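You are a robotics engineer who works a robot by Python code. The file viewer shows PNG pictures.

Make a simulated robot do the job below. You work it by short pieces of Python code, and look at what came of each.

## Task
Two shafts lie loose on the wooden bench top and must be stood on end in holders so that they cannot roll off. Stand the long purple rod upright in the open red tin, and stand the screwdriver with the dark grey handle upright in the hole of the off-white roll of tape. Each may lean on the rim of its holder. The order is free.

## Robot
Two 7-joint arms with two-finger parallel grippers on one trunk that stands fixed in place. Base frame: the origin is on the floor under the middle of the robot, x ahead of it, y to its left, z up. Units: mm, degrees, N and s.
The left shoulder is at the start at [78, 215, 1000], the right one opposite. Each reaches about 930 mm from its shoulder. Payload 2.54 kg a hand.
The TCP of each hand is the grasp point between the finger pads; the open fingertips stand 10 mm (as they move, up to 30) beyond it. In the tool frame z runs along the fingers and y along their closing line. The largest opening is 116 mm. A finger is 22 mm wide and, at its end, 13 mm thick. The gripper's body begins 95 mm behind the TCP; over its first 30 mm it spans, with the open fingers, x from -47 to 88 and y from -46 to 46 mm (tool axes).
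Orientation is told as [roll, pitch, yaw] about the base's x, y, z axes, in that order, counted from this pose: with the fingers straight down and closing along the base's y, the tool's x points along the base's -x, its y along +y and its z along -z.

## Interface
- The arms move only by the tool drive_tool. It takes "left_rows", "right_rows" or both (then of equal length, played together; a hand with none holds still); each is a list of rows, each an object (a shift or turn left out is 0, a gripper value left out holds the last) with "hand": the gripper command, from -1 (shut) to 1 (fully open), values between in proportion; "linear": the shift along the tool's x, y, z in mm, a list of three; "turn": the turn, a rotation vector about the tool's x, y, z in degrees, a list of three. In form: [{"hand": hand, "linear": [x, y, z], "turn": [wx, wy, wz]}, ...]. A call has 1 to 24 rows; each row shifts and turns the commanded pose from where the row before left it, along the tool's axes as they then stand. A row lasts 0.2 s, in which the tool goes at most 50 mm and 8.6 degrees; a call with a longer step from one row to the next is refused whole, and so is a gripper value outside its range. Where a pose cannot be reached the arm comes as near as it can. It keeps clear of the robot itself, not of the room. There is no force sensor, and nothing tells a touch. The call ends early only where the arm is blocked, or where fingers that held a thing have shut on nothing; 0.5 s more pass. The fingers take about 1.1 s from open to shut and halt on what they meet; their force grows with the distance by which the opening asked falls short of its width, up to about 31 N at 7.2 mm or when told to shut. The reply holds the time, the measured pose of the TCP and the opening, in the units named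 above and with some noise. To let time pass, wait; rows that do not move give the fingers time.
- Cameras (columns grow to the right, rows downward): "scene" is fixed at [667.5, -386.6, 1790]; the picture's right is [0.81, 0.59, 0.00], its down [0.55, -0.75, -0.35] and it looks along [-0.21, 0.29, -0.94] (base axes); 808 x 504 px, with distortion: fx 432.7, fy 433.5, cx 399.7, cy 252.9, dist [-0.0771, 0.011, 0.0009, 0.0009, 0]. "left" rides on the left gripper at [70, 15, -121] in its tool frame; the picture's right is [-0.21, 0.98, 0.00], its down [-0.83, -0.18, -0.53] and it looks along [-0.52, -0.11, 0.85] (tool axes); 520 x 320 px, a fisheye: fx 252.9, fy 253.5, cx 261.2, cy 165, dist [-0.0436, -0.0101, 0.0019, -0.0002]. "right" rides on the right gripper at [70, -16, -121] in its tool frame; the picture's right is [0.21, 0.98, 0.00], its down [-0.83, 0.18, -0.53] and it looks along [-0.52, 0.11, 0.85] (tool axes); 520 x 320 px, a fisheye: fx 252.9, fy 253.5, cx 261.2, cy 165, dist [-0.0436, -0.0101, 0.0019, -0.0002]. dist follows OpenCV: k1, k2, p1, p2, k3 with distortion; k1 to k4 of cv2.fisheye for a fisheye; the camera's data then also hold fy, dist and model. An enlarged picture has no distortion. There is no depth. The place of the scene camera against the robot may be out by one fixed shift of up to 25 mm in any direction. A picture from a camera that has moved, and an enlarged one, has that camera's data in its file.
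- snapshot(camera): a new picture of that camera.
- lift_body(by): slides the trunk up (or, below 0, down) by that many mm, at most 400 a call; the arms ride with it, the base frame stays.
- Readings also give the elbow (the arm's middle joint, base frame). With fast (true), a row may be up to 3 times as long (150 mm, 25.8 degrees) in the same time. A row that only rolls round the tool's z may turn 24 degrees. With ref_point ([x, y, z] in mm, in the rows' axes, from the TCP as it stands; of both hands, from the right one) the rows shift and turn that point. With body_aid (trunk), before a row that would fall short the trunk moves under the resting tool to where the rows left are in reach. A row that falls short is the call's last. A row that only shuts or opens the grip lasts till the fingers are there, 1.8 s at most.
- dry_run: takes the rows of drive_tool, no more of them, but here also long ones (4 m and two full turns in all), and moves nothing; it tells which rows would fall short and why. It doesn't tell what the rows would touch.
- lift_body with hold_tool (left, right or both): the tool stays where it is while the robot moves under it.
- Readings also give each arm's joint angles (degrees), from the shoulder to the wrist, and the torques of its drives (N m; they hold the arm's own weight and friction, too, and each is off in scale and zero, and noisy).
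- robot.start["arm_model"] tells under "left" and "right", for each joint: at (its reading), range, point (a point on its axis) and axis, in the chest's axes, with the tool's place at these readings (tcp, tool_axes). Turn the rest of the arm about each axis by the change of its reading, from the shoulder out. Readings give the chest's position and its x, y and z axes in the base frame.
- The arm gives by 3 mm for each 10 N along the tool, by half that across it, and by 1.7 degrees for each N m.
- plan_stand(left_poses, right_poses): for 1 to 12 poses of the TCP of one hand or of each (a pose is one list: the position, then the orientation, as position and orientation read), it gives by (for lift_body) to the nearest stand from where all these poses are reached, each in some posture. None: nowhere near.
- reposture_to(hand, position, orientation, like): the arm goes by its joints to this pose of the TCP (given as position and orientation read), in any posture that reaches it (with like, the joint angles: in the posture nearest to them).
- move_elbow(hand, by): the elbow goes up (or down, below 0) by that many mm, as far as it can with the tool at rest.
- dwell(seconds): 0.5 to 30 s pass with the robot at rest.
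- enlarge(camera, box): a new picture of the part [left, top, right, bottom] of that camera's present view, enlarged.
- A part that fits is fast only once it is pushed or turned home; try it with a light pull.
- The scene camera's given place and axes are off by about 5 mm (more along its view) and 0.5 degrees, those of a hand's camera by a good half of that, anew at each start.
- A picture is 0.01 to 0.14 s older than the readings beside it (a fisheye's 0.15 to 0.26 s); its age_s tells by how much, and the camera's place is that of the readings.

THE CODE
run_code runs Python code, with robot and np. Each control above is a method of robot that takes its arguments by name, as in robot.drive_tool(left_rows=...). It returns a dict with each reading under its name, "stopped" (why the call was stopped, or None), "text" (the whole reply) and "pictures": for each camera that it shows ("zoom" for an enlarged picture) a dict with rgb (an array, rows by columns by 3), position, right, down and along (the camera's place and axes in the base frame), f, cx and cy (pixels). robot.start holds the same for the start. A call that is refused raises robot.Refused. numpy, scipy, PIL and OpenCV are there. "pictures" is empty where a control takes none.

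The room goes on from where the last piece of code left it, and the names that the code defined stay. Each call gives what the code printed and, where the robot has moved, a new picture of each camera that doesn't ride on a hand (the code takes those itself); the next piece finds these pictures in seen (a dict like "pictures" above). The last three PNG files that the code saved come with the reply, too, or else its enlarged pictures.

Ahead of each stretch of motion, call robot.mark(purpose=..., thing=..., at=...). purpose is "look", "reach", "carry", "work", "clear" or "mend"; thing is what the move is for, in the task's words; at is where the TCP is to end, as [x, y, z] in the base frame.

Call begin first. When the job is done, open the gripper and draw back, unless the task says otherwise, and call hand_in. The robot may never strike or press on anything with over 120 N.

Request:
begin()

```text
The code runs in /workdir/runs/start0.
time_s: 0.0
left_position: [479.9, 50.6, 1126.1]
left_orientation: [0.0, 0.0, 0.0]
left_gripper_width: 115.9
left_joint angles: [127.7, 20.7, -83.4, 77.2, -57.2, 115.2, -113.8]
left_joint torques: [14.42, 1.71, 6.53, -3.3, -0.03, -0.11, 0.12]
left_elbow: [341.8, 323.1, 1206.9]
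right_position: [413.2, -248.1, 1102.7]
right_orientation: [0.0, -0.1, 0.0]
right_gripper_width: 116.1
right_joint angles: [-15.9, 134.1, 50.3, 99.6, -42.2, 103.7, -138.1]
right_joint torques: [7.93, 4.18, 6.47, -7.44, 0.11, -0.01, -0.03]
right_elbow: [158.5, -453.0, 1238.3]
trunk travel left (down, up): [-236.0, 53.0]
chest position: [46.7, 1.5, 999.4]
chest axes: [[1.0, 0.0, 0.0], [0.0, 1.0, 0.0], [0.0, 0.0, 1.0]]
at 0 s; pictures: scene
```

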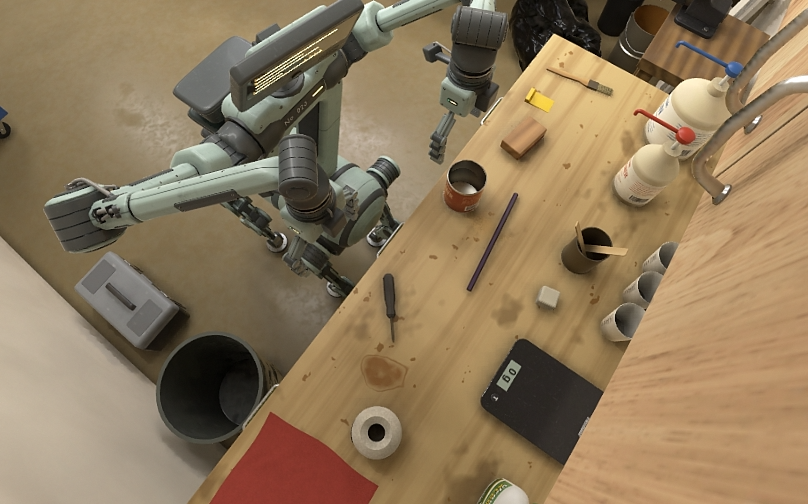

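```python
import numpy as np, cv2
from PIL import Image
print(robot.start.keys())
print(robot.start['arm_model'])
p=robot.start['pictures']['scene']
print({k:v for k,v in p.items() if k!='rgb'})
Image.fromarray(p['rgb']).resize((1616,1008),Image.LANCZOS).save('scene0.png')
S0=p
L0=robot.snapshot(camera='left')['pictures']['left']
R0=robot.snapshot(camera='right')['pictures']['right']
for n,q in (('l',L0),('r',R0)):
    print({k:v for k,v in q.items() if k!='rgb'})
    Image.fromarray(q['rgb']).resize((1040,640),Image.LANCZOS).save(n+'0.png')
```

```text
dict_keys(['stopped', 'text', 'time_s', 'left_position', 'left_orientation', 'left_gripper_width', 'left_joint angles', 'left_joint torques', 'left_elbow', 'right_position', 'right_orientation', 'right_gripper_width', 'right_joint angles', 'right_joint torques', 'right_elbow', 'trunk travel left (down, up)', 'chest position', 'chest axes', 'pictures', 'arm_model'])
{'left': {'at': [127.74, 20.71, -83.38, 77.21, -57.18, 115.16, -113.84], 'range': [[-66.0, 170.0], [-23.0, 147.0], [-147.0, 147.0], [2.0, 144.0], [-164.0, 164.0], [-115.0, 115.0], [-172.0, 172.0]], 'point': [[30.0, 150.6, 0.0], [30.0, 215.0, 0.0], [107.7, 252.1, 60.1], [293.1, 320.2, 206.5], [346.4, 241.1, 262.6], [430.9, 49.7, 360.9], [430.9, 49.7, 305.9]], 'axis': [[0.0, -1.0, 0.0], [-0.6121, 0.0, 0.7908], [-0.7397, -0.3536, -0.5725], [0.6402, -0.1078, -0.7606], [-0.3658, 0.8279, -0.4252], [0.9147, 0.4042, 0.0], [-0.0001, 0.0, 1.0]], 'slides': [False, False, False, False, False, False, False], 'tcp': [431.0, 49.7, 125.9], 'tool_axes': [[-1.0, 0.0, -0.0001], [0.0, 1.0, 0.0], [0.0001, 0.0, -1.0]]}, 'right': {'at': [-15.95, 134.14, 50.26, 99.61, -42.23, 103.7, -138.13], 'range': [[-66.0, 170.0], [-23.0, 147.0], [-147.0, 147.0], [2.0, 144.0], [-164.0, 164.0], [-115.0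, 115.0], [-172.0, 172.0]], 'point': [[30.0, -150.6, 0.0], [30.0, -215.0, 0.0], [50.1, -290.4, 70.3], [112.3, -455.4, 241.5], [197.4, -397.3, 281.8], [364.7, -247.5, 336.8], [364.7, -247.5, 281.8]], 'axis': [[0.0, -1.0, 0.0], [-0.9615, 0.0, 0.2748], [0.1914, -0.7176, 0.6697], [-0.6133, 0.4452, 0.6524], [0.7236, 0.6479, 0.2381], [-0.667, 0.7451, -0.0005], [0.0013, 0.0005, -1.0]], 'slides': [False, False, False, False, False, False, False], 'tcp': [365.0, -247.4, 101.8], 'tool_axes': [[-1.0, 0.0006, -0.0013], [0.0006, 1.0, 0.0005], [0.0013, 0.0005, -1.0]]}}
{'position': array([ 667.5, -386.6, 1790. ]), 'right': array([0.8068, 0.5908, 0.    ]), 'down': array([ 0.5525, -0.7545, -0.3543]), 'along': array([-0.2093,  0.2859, -0.9351]), 'f': 432.7, 'cx': 399.7, 'cy': 252.9, 'fy': 433.5, 'dist': array([-0.0771,  0.011 ,  0.0009,  0.0009,  0.    ]), 'model': 'radial', 'age_s': 0.042}
{'position': array([ 407.3,   64.4, 1247.2]), 'right': array([2.162e-01, 9.764e-01, 1.000e-04]), 'down': array([ 0.826 , -0.1829,  0.5331]), 'along': array([ 0.5205, -0.1152, -0.846 ]), 'f': 252.9, 'cx': 261.2, 'cy': 165.0, 'fy': 253.5, 'dist': array([-0.0436, -0.0101,  0.0019, -0.0002]), 'model': 'fisheye', 'age_s': 0.232}
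{'position': array([ 343.1, -263.3, 1221.8]), 'right': array([-2.147e-01,  9.766e-01,  6.000e-04]), 'down': array([0.8255, 0.1812, 0.5345]), 'along': array([ 0.522 ,  0.1153, -0.8451]), 'f': 252.9, 'cx': 261.2, 'cy': 165.0, 'fy': 253.5, 'dist': array([-0.0436, -0.0101,  0.0019, -0.0002]), 'model': 'fisheye', 'age_s': 0.196}
at 0 s; pictures: scene0.png, l0.png, r0.png
```

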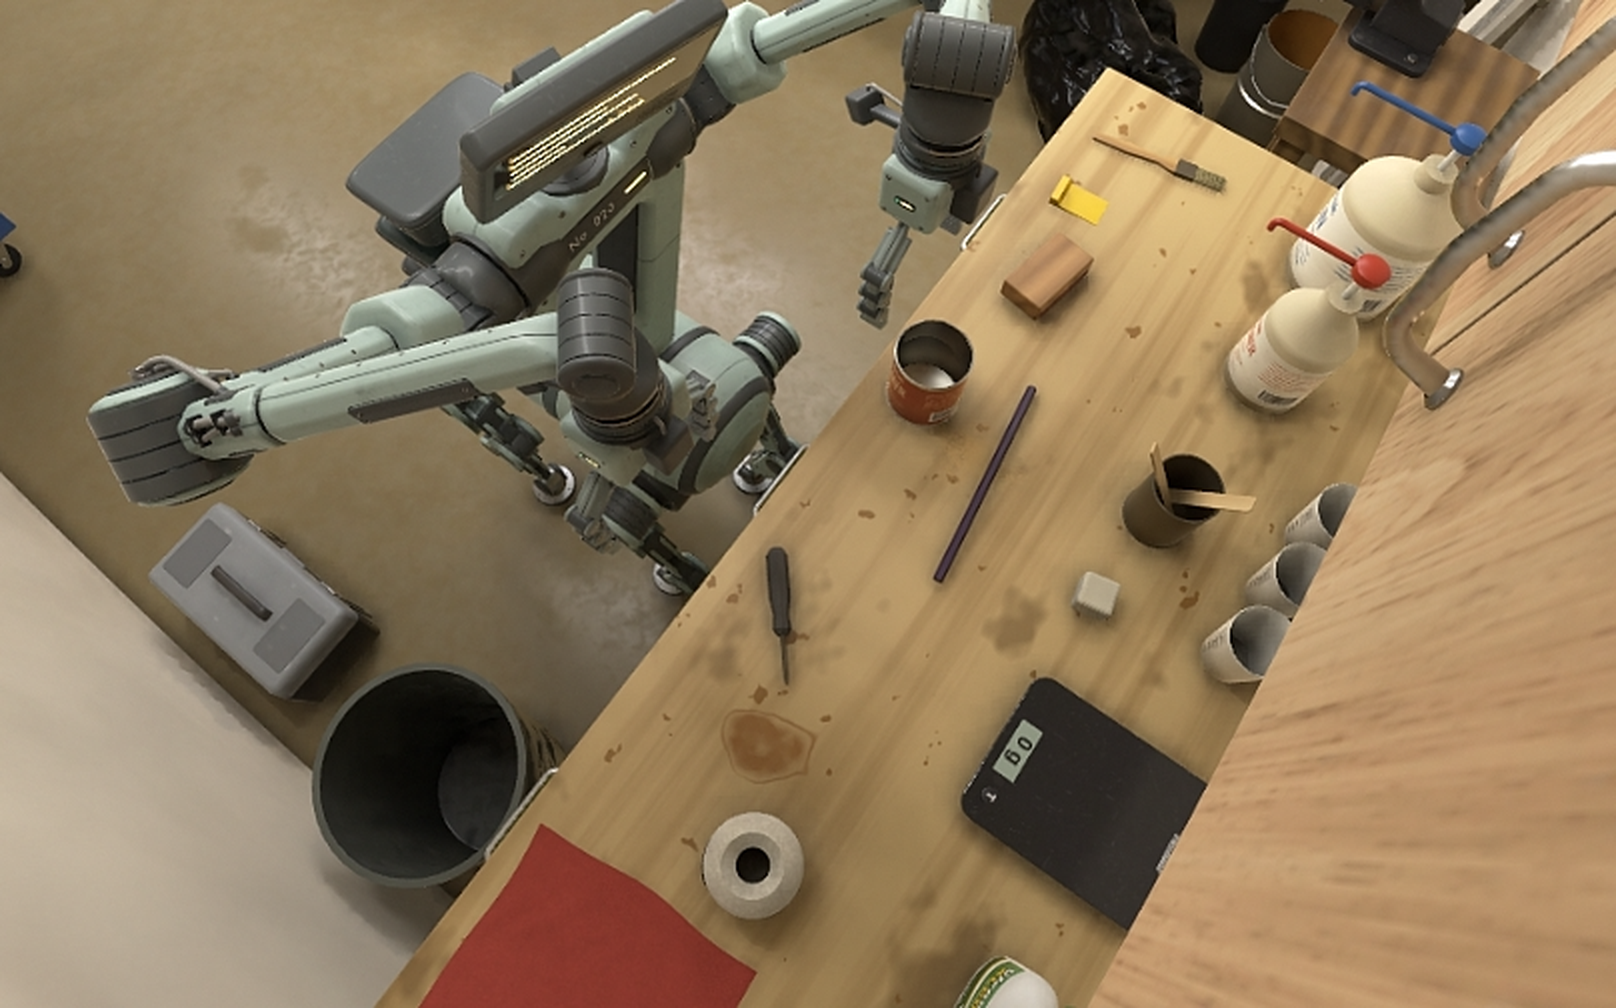

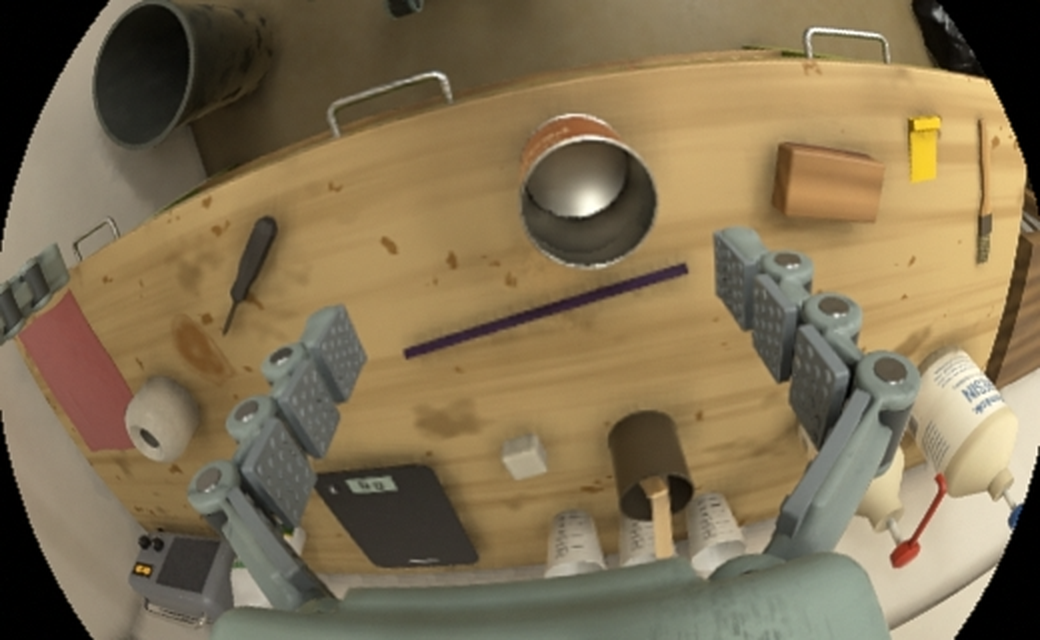

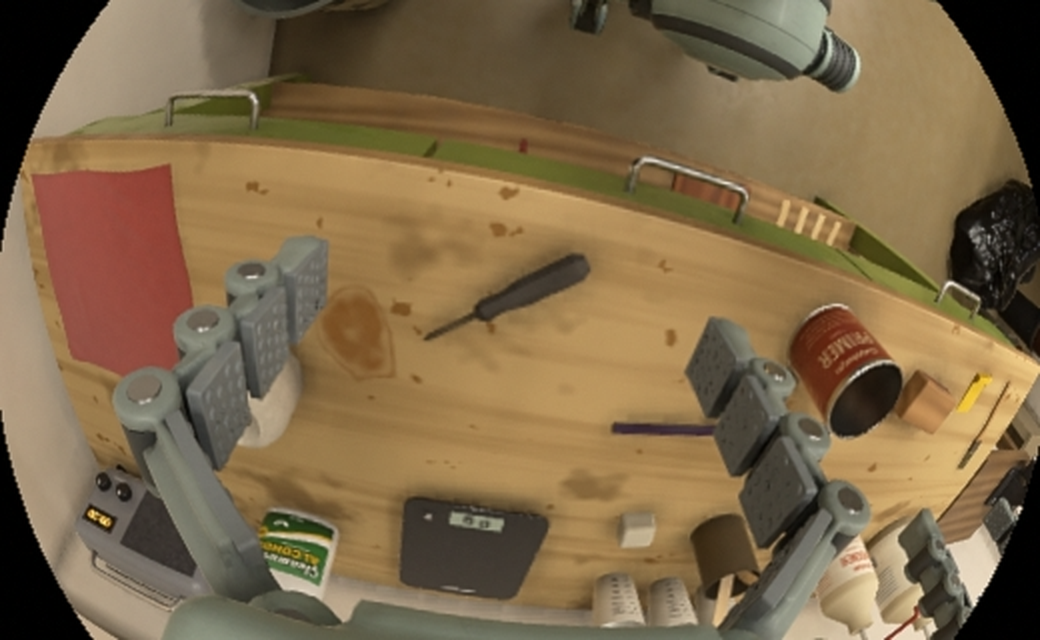

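```python
Z={}
def zoom(cam,box,name):
    r=robot.enlarge(camera=cam,box=box)
    q=r['pictures']['zoom']; Z[name]=q
    Image.fromarray(q['rgb']).save(name+'.png')
    print(name,q['rgb'].shape,{k:v for k,v in q.items() if k!='rgb'})
    return q
zoom('scene',[420,140,540,220],'s_tin')
zoom('scene',[340,265,460,355],'s_sd')
zoom('scene',[325,395,435,470],'s_tape')
```

```text
s_tin (507, 808, 3) {'position': array([ 667.5, -386.6, 1790. ]), 'right': array([0.8068, 0.5908, 0.    ]), 'down': array([ 0.5525, -0.7545, -0.3543]), 'along': array([-0.2093,  0.2859, -0.9351]), 'f': 2692.5, 'cx': -101.6, 'cy': 711.1, 'age_s': 0.042}
s_sd (507, 808, 3) {'position': array([ 667.5, -386.6, 1790. ]), 'right': array([0.8068, 0.5908, 0.    ]), 'down': array([ 0.5525, -0.7545, -0.3543]), 'along': array([-0.2093,  0.2859, -0.9351]), 'f': 2425.6, 'cx': 402.6, 'cy': -67.9, 'age_s': 0.042}
s_tape (507, 808, 3) {'position': array([ 667.5, -386.6, 1790. ]), 'right': array([0.8068, 0.5908, 0.    ]), 'down': array([ 0.5525, -0.7545, -0.3543]), 'along': array([-0.2093,  0.2859, -0.9351]), 'f': 2800.3, 'cx': 535.2, 'cy': -925.2, 'age_s': 0.042}
at 0 s; pictures: s_tin.png, s_sd.png, s_tape.png
```

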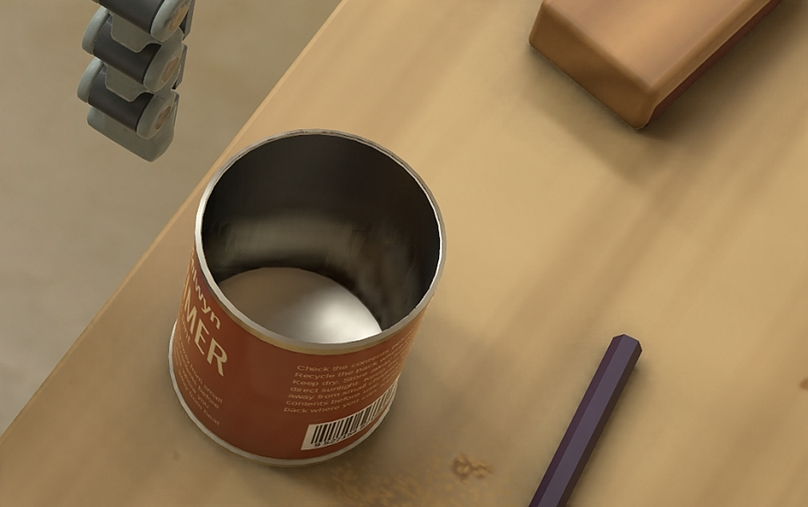

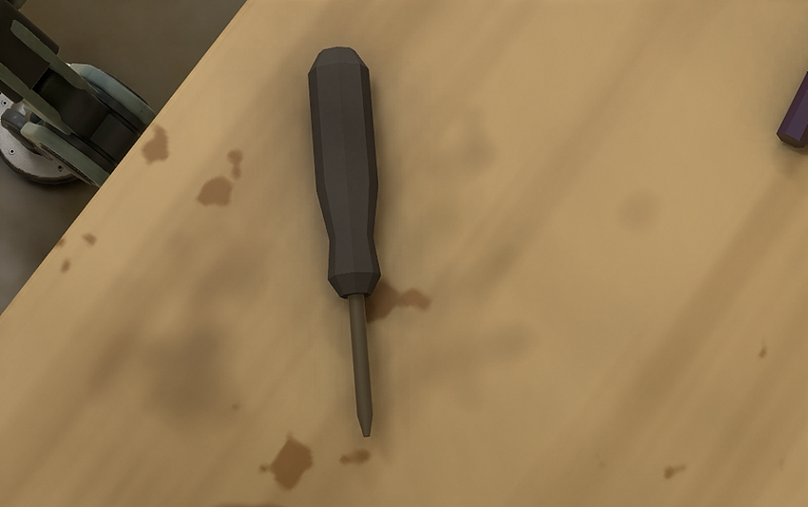

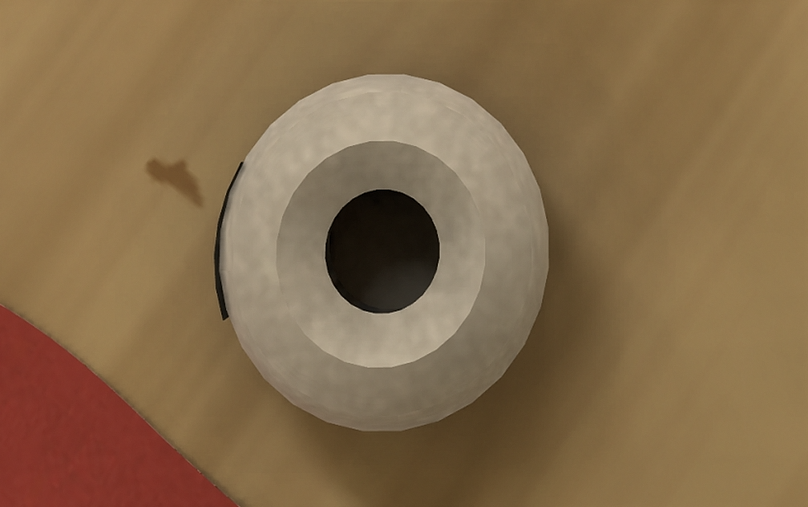

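```python
zoom('left',[190,45,360,190],'l_tin')
zoom('left',[50,170,120,245],'l_tape')
zoom('right',[190,110,310,185],'r_sd')
```

```text
l_tin (520, 520, 3) {'position': array([ 407.3,   64.4, 1247.2]), 'right': array([2.162e-01, 9.764e-01, 1.000e-04]), 'down': array([ 0.826 , -0.1829,  0.5331]), 'along': array([ 0.5205, -0.1152, -0.846 ]), 'f': 667.5, 'cx': 213.1, 'cy': 410.7, 'age_s': 0.232}
l_tape (520, 520, 3) {'position': array([ 407.3,   64.4, 1247.2]), 'right': array([2.162e-01, 9.764e-01, 1.000e-04]), 'down': array([ 0.826 , -0.1829,  0.5331]), 'along': array([ 0.5205, -0.1152, -0.846 ]), 'f': 826.6, 'cx': 1046.1, 'cy': 52.8, 'age_s': 0.232}
r_sd (520, 520, 3) {'position': array([ 343.1, -263.3, 1221.8]), 'right': array([-2.147e-01,  9.766e-01,  6.000e-04]), 'down': array([0.8255, 0.1812, 0.5345]), 'along': array([ 0.522 ,  0.1153, -0.8451]), 'f': 1050.3, 'cx': 310.7, 'cy': 336.8, 'age_s': 0.196}
at 0 s; pictures: l_tin.png, l_tape.png, r_sd.png
```

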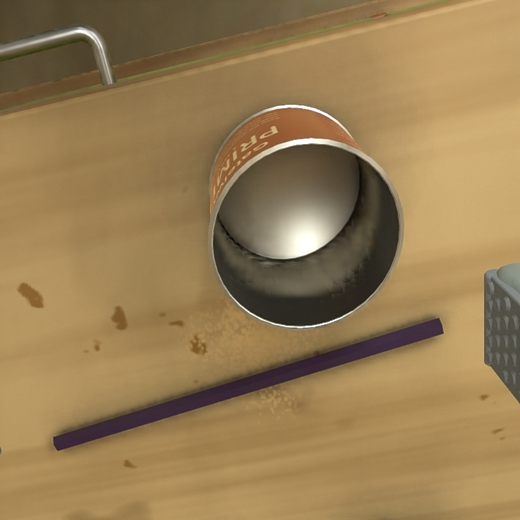

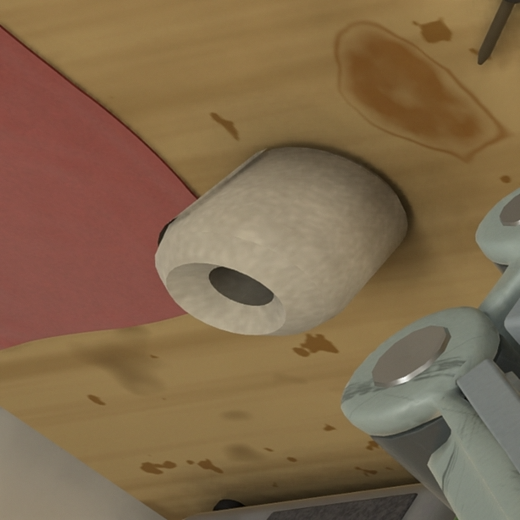

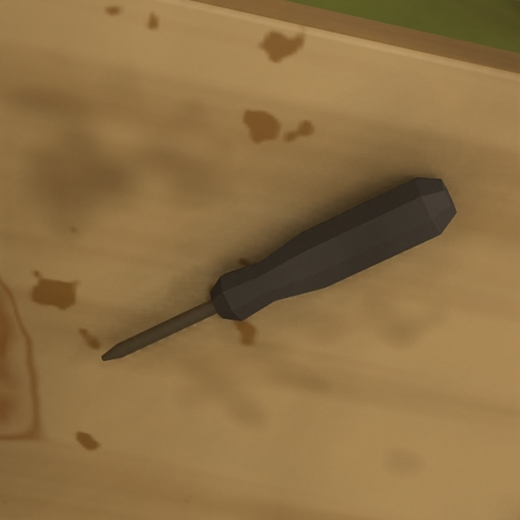

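```python
zoom('scene',[420,180,570,300],'s_rod')
zoom('left',[85,90,175,180],'l_sd')
zoom('right',[95,160,185,235],'r_tape')
```

```text
s_rod (507, 808, 3) {'position': array([ 667.5, -386.6, 1790. ]), 'right': array([0.8068, 0.5908, 0.    ]), 'down': array([ 0.5525, -0.7545, -0.3543]), 'along': array([-0.2093,  0.2859, -0.9351]), 'f': 1806.2, 'cx': 1.3, 'cy': 308.4, 'age_s': 0.042}
l_sd (520, 520, 3) {'position': array([ 407.3,   64.4, 1247.2]), 'right': array([2.162e-01, 9.764e-01, 1.000e-04]), 'down': array([ 0.826 , -0.1829,  0.5331]), 'along': array([ 0.5205, -0.1152, -0.846 ]), 'f': 939.2, 'cx': 855.4, 'cy': 406.8, 'age_s': 0.232}
r_tape (520, 520, 3) {'position': array([ 343.1, -263.3, 1221.8]), 'right': array([-2.147e-01,  9.766e-01,  6.000e-04]), 'down': array([0.8255, 0.1812, 0.5345]), 'along': array([ 0.522 ,  0.1153, -0.8451]), 'f': 1008.0, 'cx': 834.7, 'cy': 96.6, 'age_s': 0.196}
at 0 s; pictures: s_rod.png, l_sd.png, r_tape.png
```

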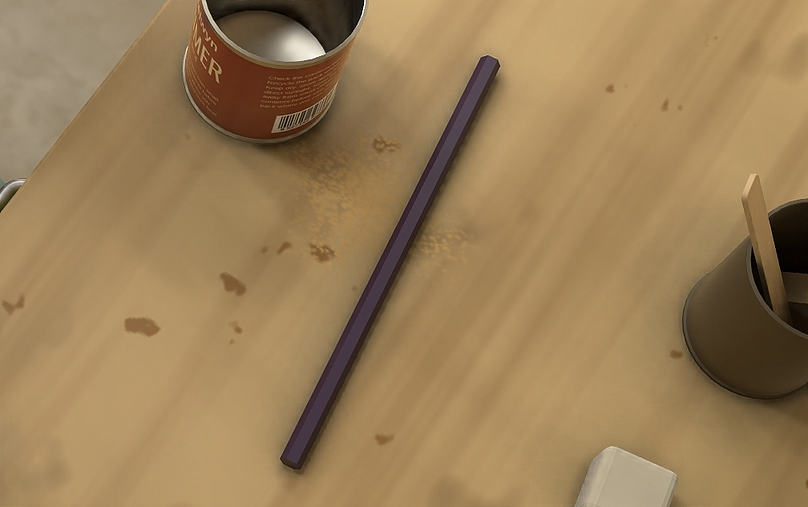

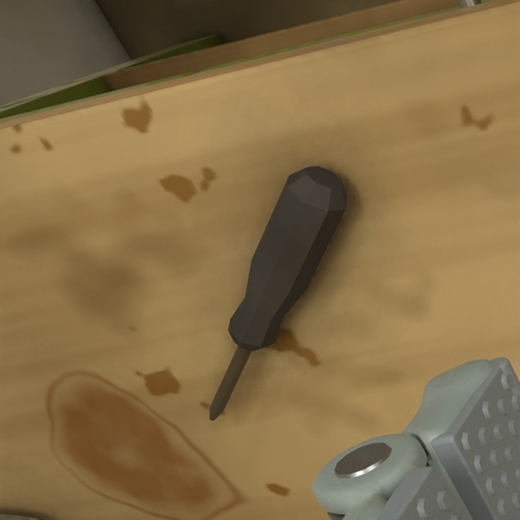

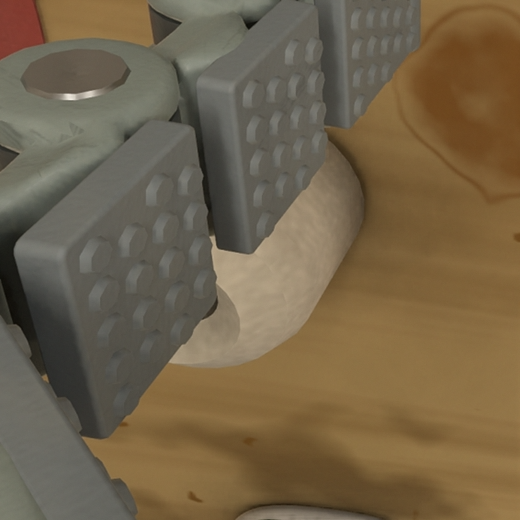

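```python
from scipy.spatial.transform import Rotation as Rot
from scipy.optimize import least_squares
def camR(q): 
    M=np.array([q['right'],q['down'],q['along']]).T
    u,s,vt=np.linalg.svd(M); return u@vt
def ray(q,uv):
    uv=np.array(uv,float)
    if 'model' in q:
        K=np.array([[q['f'],0,q['cx']],[0,q['fy'],q['cy']],[0,0,1]])
        if q['model']=='fisheye': n=cv2.fisheye.undistortPoints(uv.reshape(1,1,2),K,np.array(q['dist']))[0,0]
        else: n=cv2.undistortPoints(uv.reshape(1,1,2),K,np.array(q['dist']))[0,0]
    else: n=(uv-[q['cx'],q['cy']])/q['f']
    d=camR(q)@np.array([n[0],n[1],1]); return np.array(q['position'],float),d/np.linalg.norm(d)
def tri(rs):
    A=np.zeros((3,3));b=np.zeros(3)
    for o,d in rs:
        P=np.eye(3)-np.outer(d,d);A+=P;b+=P@o
    x=np.linalg.solve(A,b)
    return x,[round(float(np.linalg.norm(np.cross(x-o,d))),1) for o,d in rs]
np.set_printoptions(precision=2,suppress=True)
obs={
'A':{'s_sd':(215,192),'r_sd':(261,126),'l_sd':(178,187)},
'B':{'s_sd':(156,147),'r_sd':(281,46),'l_sd':(137,117)},
'C':{'s_sd':(291,463),'r_sd':(54,292),'l_sd':(161,382)},
'D':{'r_sd':(87,440),'l_sd':(277,489)},
'E':{'s_rod':(141,326),'l_tin':(30,295)},
'F':{'s_rod':(233,284),'l_tin':(120,318)},
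'G':{'s_rod':(384,439),'l_tin':(130,464)},
'H':{'s_rod':(321,252),'l_tin':(198,345)},
'I':{'s_rod':(610,89),'l_tin':(484,397)},
'J':{'s_rod':(13,304),'l_sd':(476,119)},
'K':{'s_tape':(178,178),'l_tape':(226,125)},
'L':{'s_sd':(235,407),'r_sd':(73,230),'l_sd':(132,328)},
'tip':{'s_sd':(366,436),'r_sd':(103,358),'l_sd':(212,419)},
'rod1':{'s_rod':(490,62),'l_tin':(441,326)},
'rod2':{'s_rod':(291,463),'l_tin':(56,443)},
}
for k,o in obs.items():
    x,e=tri([ray(Z[n],uv) for n,uv in o.items()])
    h=[ray(Z[n],uv) for n,uv in o.items() if n[0]!='s']
    print(k,x,e, tri(h) if len(h)>1 else '')
```

```text
A [ 472.81 -241.91  872.82] [7.6, 10.4, 5.5] (array([ 479.81, -249.96,  856.5 ]), [3.7, 3.7])
B [ 443.63 -241.01  872.56] [7.8, 10.2, 5.4] (array([ 449.58, -248.72,  856.42]), [3.6, 3.6])
C [ 556.54 -306.83  871.32] [5.8, 9.8, 5.4] (array([ 565.7 , -317.32,  855.84]), [4.1, 4.1])
D [ 636.43 -296.61  856.89] [4.2, 4.2] (array([ 636.43, -296.61,  856.89]), [4.2, 4.2])
E [530.85 -72.62 881.7 ] [0.4, 0.4] 
F [556.55 -24.6  883.1 ] [0.7, 0.7] 
G [667.27 -49.84 877.05] [2.6, 2.6] 
H [584.14  17.52 884.59] [1.9, 1.9] 
I [660.68 190.35 886.47] [6.4, 6.4] 
J [ 470.15 -101.61  880.82] [2.9, 2.9] 
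K [ 586.98 -460.82  865.74] [0.9, 0.9] 
L [ 527.85 -302.36  871.92] [5.9, 9.8, 5.7] (array([ 536.45, -312.59,  855.95]), [4.1, 4.1])
tip [ 574.62 -283.93  883.22] [6.1, 9.9, 5.3] (array([ 584.46, -293.63,  868.39]), [4.0, 4.0])
rod1 [598.61 161.37 896.24] [4.8, 4.8] 
rod2 [635.25 -91.33 883.33] [2.2, 2.2]
at 0 s; pictures: none, as the robot has not moved
```

```python
def camid(n): return {'s':0,'l':1,'r':2}[n[0]]
def corr(q,c):
    # c: 6 params in the camera's own axes
    R=camR(q); q2=dict(q)
    q2['position']=np.array(q['position'],float)+R@c[:3]
    R2=R@Rot.from_rotvec(np.radians(c[3:])).as_matrix()
    q2['right'],q2['down'],q2['along']=R2.T
    return q2
def proj(q,X):
    X=np.atleast_2d(np.array(X,float)); P=(X-q['position'])@camR(q)
    if 'model' in q:
        K=np.array([[q['f'],0,q['cx']],[0,q['fy'],q['cy']],[0,0,1]])
        if q['model']=='fisheye': return cv2.fisheye.projectPoints(P.reshape(-1,1,3),np.zeros(3),np.zeros(3),K,np.array(q['dist']))[0][:,0]
        return cv2.projectPoints(P.reshape(-1,1,3),np.zeros(3),np.zeros(3),K,np.array(q['dist']))[0][:,0]
    return P[:,:2]/P[:,2:]*q['f']+[q['cx'],q['cy']]
def onz(q,uv,z):
    o,d=ray(q,uv); return o+d*(z-o[2])/d[2]
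def BA(obs,free,verbose=True):
    keys=list(obs)
    x0=[0.]*18+[870.]
    for k in keys:
        n,uv=next(iter(obs[k].items()))
        x0+=list(tri([ray(Z[n],uv) for n,uv in obs[k].items()])[0]) if k in free else list(onz(Z[n],uv,870)[:2])
    x0=np.array(x0)
    sig=np.array([12,12,14,.4,.4,.4]+[2.5,2.5,3,.3,.3,.3]*2)
    def unpack(x):
        P={};i=19
        for k in keys:
            if k in free: P[k]=x[i:i+3];i+=3
            else: P[k]=np.r_[x[i:i+2],x[18]];i+=2
        return x[:18].reshape(3,6),P
    names=set(n for o in obs.values() for n in o)
    def res(x):
        C,P=unpack(x); Q={n:corr(Z[n],C[camid(n)]) for n in names}
        r=[x[:18]/sig]
        for k in keys:
            for n,uv in obs[k].items(): r.append((proj(Q[n],P[k])[0]-uv)/1.2)
        return np.concatenate(r)
    s=least_squares(res,x0,loss='soft_l1',f_scale=2)
    C,P=unpack(s.x); cov=np.linalg.inv(s.jac.T@s.jac); sd=np.sqrt(np.diag(cov))
    if verbose:
        print(C,'\ntable',s.x[18],'+-',sd[18],'pt sd',sd[19:21])
        for k in keys: print(k,P[k],{n:np.round(proj(corr(Z[n],C[camid(n)]),P[k])[0]-uv,1).tolist() for n,uv in obs[k].items()})
    return C,P,s.x[18]
free={'tip','rod1','rod2'}
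C,P,zt=BA(obs,free)
```

```text
[[-1.88 17.73  2.03 -0.25  0.36  0.4 ]
 [-0.09  1.6  -0.92 -0.36  0.09 -0.15]
 [ 1.05 -1.45  0.55  0.11  0.19 -0.12]] 
table 858.2031878634768 +- 4.8822647412498945 pt sd [2.66 2.86]
A [ 480.37 -249.17  858.2 ] {'s_sd': [0.4, 0.5], 'r_sd': [-0.1, -0.2], 'l_sd': [0.2, -0.5]}
B [ 450.31 -248.13  858.2 ] {'s_sd': [0.1, -0.1], 'r_sd': [-0.4, -0.2], 'l_sd': [0.3, -0.1]}
C [ 566.38 -315.72  858.2 ] {'s_sd': [-0.6, -0.2], 'r_sd': [0.5, 0.6], 'l_sd': [-0.3, 0.5]}
D [ 637.31 -295.28  858.2 ] {'r_sd': [-0.2, -0.1], 'l_sd': [0.3, -0.1]}
E [543.83 -82.32 858.2 ] {'s_rod': [-0.5, 0.3], 'l_tin': [0.6, 0.0]}
F [571.   -32.19 858.2 ] {'s_rod': [-0.2, -0.1], 'l_tin': [0.1, 0.3]}
G [684.66 -59.04 858.2 ] {'s_rod': [0.2, -0.6], 'l_tin': [-0.7, 0.6]}
H [600.19  12.14 858.2 ] {'s_rod': [-0.1, 0.0], 'l_tin': [0.1, 0.1]}
I [680.75 194.63 858.2 ] {'s_rod': [0.0, -0.1], 'l_tin': [-0.1, 0.1]}
J [ 480.61 -112.14  858.2 ] {'s_rod': [1.2, 0.3], 'l_sd': [-0.5, -0.6]}
K [ 598.22 -475.75  858.2 ] {'s_tape': [-0.5, -0.1], 'l_tape': [0.7, 0.4]}
L [ 537.01 -311.19  858.2 ] {'s_sd': [0.3, 0.1], 'r_sd': [0.4, -0.2], 'l_sd': [-0.5, 0.2]}
tip [ 584.93 -292.34  870.17] {'s_sd': [0.5, 0.0], 'r_sd': [-0.1, -0.0], 'l_sd': [-0.4, -0.4]}
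rod1 [616.65 165.85 864.3 ] {'s_rod': [0.3, -0.2], 'l_tin': [-0.4, -0.2]}
rod2 [ 651.54 -101.82  864.51] {'s_rod': [-0.8, 0.1], 'l_tin': [0.9, 0.7]}
at 0 s; pictures: none, as the robot has not moved
```

```python
def Q(n): return corr(Z[n],C[camid(n)])
def fitcircle(pts,x0,zfix=None):
    def res(x):
        z=x[3] if zfix is None else zfix
        r=[]
        for n,l in pts.items():
            q=Q(n)
            for uv in l:
                p=onz(q,uv,z); r.append(np.hypot(*(p[:2]-x[:2]))-x[2])
        return np.array(r)
    s=least_squares(res,x0); return s.x,np.abs(s.fun).max()
tin_rim={'s_tin':[(312,129),(195,225),(446,245),(330,355),(230,158),(405,163),(420,311),(228,313)],'l_tin':[(306,139),(208,236),(404,225),(302,329)]}
print('tin rim',fitcircle(tin_rim,[490,100,42,950]))
print('tin bottom',fitcircle({'s_tin':[(168,360),(290,467),(200,428),(370,432)],'l_tin':[(290,104),(240,123),(340,123)]},[490,100,42,860]))
tape_top={'s_tape':[(381,141),(277,254),(485,254),(381,367)],'l_tape':[(167,277),(285,317),(195,263),(258,334),(200,316)]}
print('tape top',fitcircle(tape_top,[660,-440,33,950]))
tape_hole={'s_tape':[(383,189),(326,251),(440,251),(383,313)],'l_tape':[(209,274),(273,297),(223,267),(257,305),(228,296),(255,277)]}
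print('tape hole',fitcircle(tape_hole,[660,-440,18,940]))
for z in (880,900,920): print('tape outer',z,fitcircle({'s_tape':[(385,74),(220,255),(549,250),(380,431)]},[660,-440,50,z],zfix=z))
for n,l in {'s_sd':[(337,47),(309,72),(369,70),(317,190),(378,187),(330,238),(374,236),(329,278),(381,275),(356,296),(349,300),(365,300),(366,436)],'r_sd':[(449,196),(417,178),(441,235),(303,232),(326,286),(263,262),(277,299),(220,277),(241,320),(213,306),(103,358)]}.items():
    for uv in l: print(n,uv,onz(Q(n),uv,870.3))
for uv in [(480,59),(500,66),(281,458),(301,467)]: print(onz(Q('s_rod'),uv,864.3))
```

```text
tin rim (array([513.27,  84.16,  44.51, 951.67]), np.float64(1.238580479659916))
tin bottom (array([512.74,  84.2 ,  43.75, 858.87]), np.float64(0.6667077800362975))
tape top (array([ 662.67, -451.42,   28.66,  938.75]), np.float64(1.237426029090546))
tape hole (array([ 662.54, -451.29,   15.47,  930.2 ]), np.float64(1.682131142459026))
tape outer 880 (array([ 662.14, -453.46,   48.9 ,  880.  ]), np.float64(0.04201786411491781))
tape outer 900 (array([ 662.43, -452.29,   47.82,  900.  ]), np.float64(0.04108331319550729))
tape outer 920 (array([ 662.72, -451.11,   46.73,  920.  ]), np.float64(0.040156391376221734))
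s_sd (337, 47) [ 486.17 -176.27  870.3 ]
s_sd (309, 72) [ 483.34 -191.01  870.3 ]
s_sd (369, 70) [ 501.97 -176.57  870.3 ]
s_sd (317, 190) [ 514.14 -227.46  870.3 ]
s_sd (378, 187) [ 532.54 -212.74  870.3 ]
s_sd (330, 238) [ 529.39 -239.74  870.3 ]
s_sd (374, 236) [ 542.61 -229.26  870.3 ]
s_sd (329, 278) [ 538.28 -252.48  870.3 ]
s_sd (381, 275) [ 553.67 -239.97  870.3 ]
s_sd (356, 296) [ 550.71 -252.07  870.3 ]
s_sd (349, 300) [ 549.46 -254.86  870.3 ]
s_sd (365, 300) [ 554.39 -251.31  870.3 ]
s_sd (366, 436) [ 584.77 -292.47  870.3 ]
r_sd (449, 196) [ 487.17 -177.7   870.3 ]
r_sd (417, 178) [ 482.89 -190.97  870.3 ]
r_sd (441, 235) [ 502.99 -176.07  870.3 ]
r_sd (303, 232) [ 512.91 -226.39  870.3 ]
r_sd (326, 286) [ 533.44 -212.88  870.3 ]
r_sd (263, 262) [ 528.48 -238.42  870.3 ]
r_sd (277, 299) [ 543.13 -230.02  870.3 ]
r_sd (220, 277) [ 538.36 -253.13  870.3 ]
r_sd (241, 320) [ 555.46 -241.82  870.3 ]
r_sd (213, 306) [ 551.57 -253.55  870.3 ]
r_sd (103, 358) [ 584.85 -292.3   870.3 ]
[610.94 163.97 864.3 ]
[622.51 166.76 864.3 ]
[ 646.12 -102.22  864.3 ]
[ 657.29 -100.2   864.3 ]
at 0 s; pictures: none, as the robot has not moved
```

```python
q=zoom('scene',[356,417,396,447],'s_hole')
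im=q['rgb'].astype(float)
Image.fromarray(np.clip(cv2.GaussianBlur(im,(0,0),2)*4,0,255).astype(np.uint8)).save('s_hole.png')
for z in (858,862,870,880): print(z,fitcircle({'s_tin':[(275,267),(222,282),(340,283),(381,327)],'l_tin':[(280,259),(359,180),(222,225),(335,234)]},[513,84,42,z],zfix=z))
zoom('left',[335,95,465,225],'l_fing')
zoom('right',[325,145,455,275],'r_fing')
```

```text
s_hole (507, 808, 3) {'position': array([ 667.5, -386.6, 1790. ]), 'right': array([0.81, 0.59, 0.  ]), 'down': array([ 0.55, -0.75, -0.35]), 'along': array([-0.21,  0.29, -0.94]), 'f': 6196.0, 'cx': 749.5, 'cy': -2339.5, 'age_s': 0.042}
858 (array([512.58,  83.83,  42.3 , 858.  ]), np.float64(1.0704980983245846))
862 (array([512.83,  83.39,  40.96, 862.  ]), np.float64(1.0640159878384097))
870 (array([513.22,  82.5 ,  38.38, 870.  ]), np.float64(2.466917158304746))
880 (array([513.51,  81.36,  35.35, 880.  ]), np.float64(5.108059000191005))
l_fing (520, 520, 3) {'position': array([ 407.3,   64.4, 1247.2]), 'right': array([0.22, 0.98, 0.  ]), 'down': array([ 0.83, -0.18,  0.53]), 'along': array([ 0.52, -0.12, -0.85]), 'f': 605.0, 'cx': -182.6, 'cy': 278.3, 'age_s': 0.232}
r_fing (520, 520, 3) {'position': array([ 343.1, -263.3, 1221.8]), 'right': array([-0.21,  0.98,  0.  ]), 'down': array([0.83, 0.18, 0.53]), 'along': array([ 0.52,  0.12, -0.85]), 'f': 588.2, 'cx': -152.7, 'cy': 100.1, 'age_s': 0.196}
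at 0 s; pictures: s_hole.png, l_fing.png, r_fing.png
```

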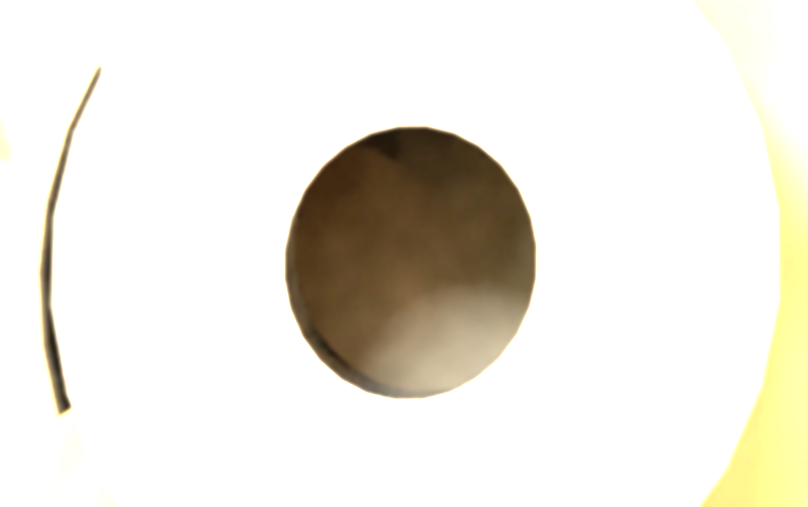

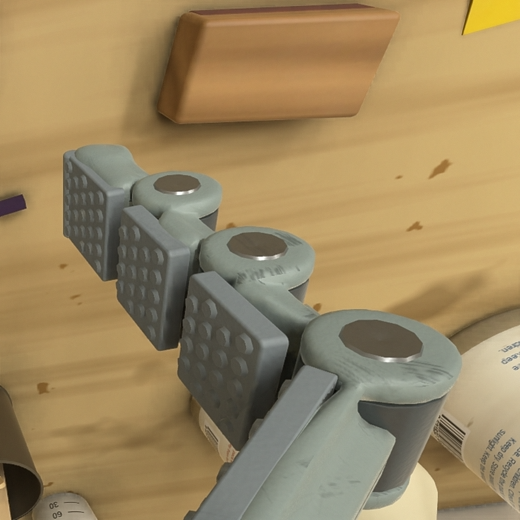

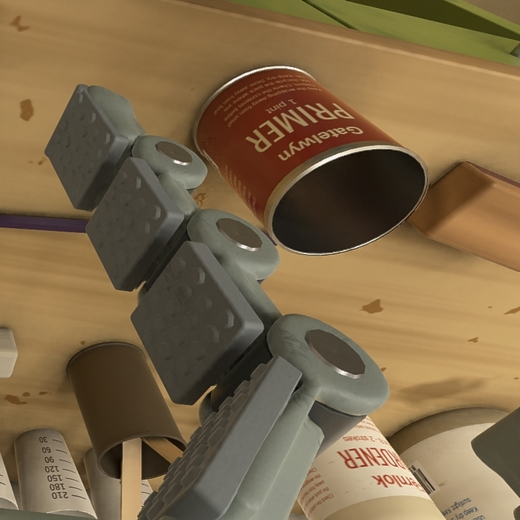

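```python
R_N=np.diag([-1.,1,-1])
def rpy2R(o): return Rot.from_euler('xyz',o,degrees=True).as_matrix()@R_N
def R2rpy(R): return Rot.from_matrix(R@R_N.T).as_euler('xyz',degrees=True)
def pose(r,h): return np.array(r[h+'_position'],float),rpy2R(r[h+'_orientation'])
def toolpt(q,uv,pR,ax,val):
    p,R=pR;o,d=ray(q,uv);o=R.T@(o-p);d=R.T@d
    return o+d*(val-o[ax])/d[ax]
st=robot.start
for uv in [(64,152),(64,236),(108,190),(108,281),(123,208),(118,298),(167,250),(162,350),(193,273),(178,380),(266,340),(236,450)]:
    print(uv,toolpt(Q('l_fing'),uv,pose(st,'left'),1,58))
for uv in [(81,85),(45,147),(119,135),(81,208)]:
    print(uv,toolpt(Q('r_fing'),uv,pose(st,'right'),1,58))
for h,q in (('left',L0),('right',R0)):
    p,R=pose(st,h);print(R.T@(q['position']-p),'\n',R.T@camR(q))
AM=st['arm_model']; chest0=np.array(st['chest position'])
def fk(h,qd,chest=chest0):
    m=AM[h];R=np.eye(3);t=np.zeros(3);pts=[];axs=[]
    for i in range(7):
        a=np.array(m['axis'][i]);a/=np.linalg.norm(a);p=np.array(m['point'][i])
        pts.append(R@p+t+chest);axs.append(R@a)
        Ri=Rot.from_rotvec(a*np.radians(qd[i]-m['at'][i])).as_matrix()
        t=R@(p-Ri@p)+t;R=R@Ri
    return R@np.array(m['tcp'])+t+chest,R@np.array(m['tool_axes']).T,np.array(pts),np.array(axs)
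def ik(h,p,R,q0,chest=chest0,w=0.02):
    rg=np.array(AM[h]['range']);q0=np.clip(q0,rg[:,0]+.01,rg[:,1]-.01)
    def res(q):
        pp,RR,_,_=fk(h,q,chest)
        return np.r_[pp-p,np.degrees(Rot.from_matrix(RR@R.T).as_rotvec())*4,w*(q-q0)]
    s=least_squares(res,q0,bounds=(rg[:,0],rg[:,1]));return s.x,np.linalg.norm(s.fun[:6])
def Rhp(heading,pitch):
    # tool points along 'heading' (deg from +x), 'pitch' below the level, camera side up
    h=np.radians(heading);b=np.radians(pitch)
    f=np.array([np.cos(h),np.sin(h),0]);u=np.array([0,0,1.])
    z=f*np.cos(b)-u*np.sin(b);x=f*np.sin(b)+u*np.cos(b)
    return np.array([x,np.cross(z,x),z]).T
print(R2rpy(Rhp(180,90)))
def row(p0,R0,p1,R1,hand=None):
    r={'linear':(R0.T@(p1-p0)).tolist(),'turn':np.degrees(Rot.from_matrix(R0.T@R1).as_rotvec()).tolist()}
    if hand is not None:r['hand']=float(hand)
    return r
pl,Rl=pose(st,'left');pr,Rr=pose(st,'right')
r=robot.dry_run(left_rows=[row(pl,Rl,np.array([636,17,980.]),Rhp(-82.6,100))]);print(r)
r=robot.dry_run(right_rows=[row(pr,Rr,np.array([510,-205,960.]),Rhp(130.5,120))]);print(r)
```

```text
(64, 152) [10.62 58.    9.65]
(64, 236) [-11.71  58.     9.58]
(108, 190) [ 12.37  58.   -15.08]
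(108, 281) [ -7.74  58.   -17.05]
(123, 208) [ 11.86  58.   -21.95]
(118, 298) [ -8.57  58.   -22.11]
(167, 250) [ 12.47  58.   -38.47]
(162, 350) [ -7.07  58.   -40.32]
(193, 273) [ 13.05  58.   -46.32]
(178, 380) [ -8.75  58.   -46.22]
(266, 340) [ 13.99  58.   -63.47]
(236, 450) [ -7.33  58.   -62.58]
(81, 85) [11.77 58.    6.17]
(45, 147) [-9.21 58.    8.27]
(119, 135) [ 12.8   58.   -16.33]
(81, 208) [ -7.21  58.   -17.57]
[  72.6   13.8 -121.1] 
 [[-0.22 -0.83 -0.52]
 [ 0.98 -0.18 -0.12]
 [-0.   -0.53  0.85]]
[  69.89  -15.2  -119.22] 
 [[ 0.21 -0.83 -0.52]
 [ 0.98  0.18  0.12]
 [-0.   -0.53  0.85]]
[ 0.  0. -0.]
{'stopped': None, 'text': 'every row is in reach', 'every row is in reach': '', 'pictures': {}}
{'stopped': None, 'text': 'every row is in reach', 'every row is in reach': '', 'pictures': {}}
at 0 s; pictures: scene
```

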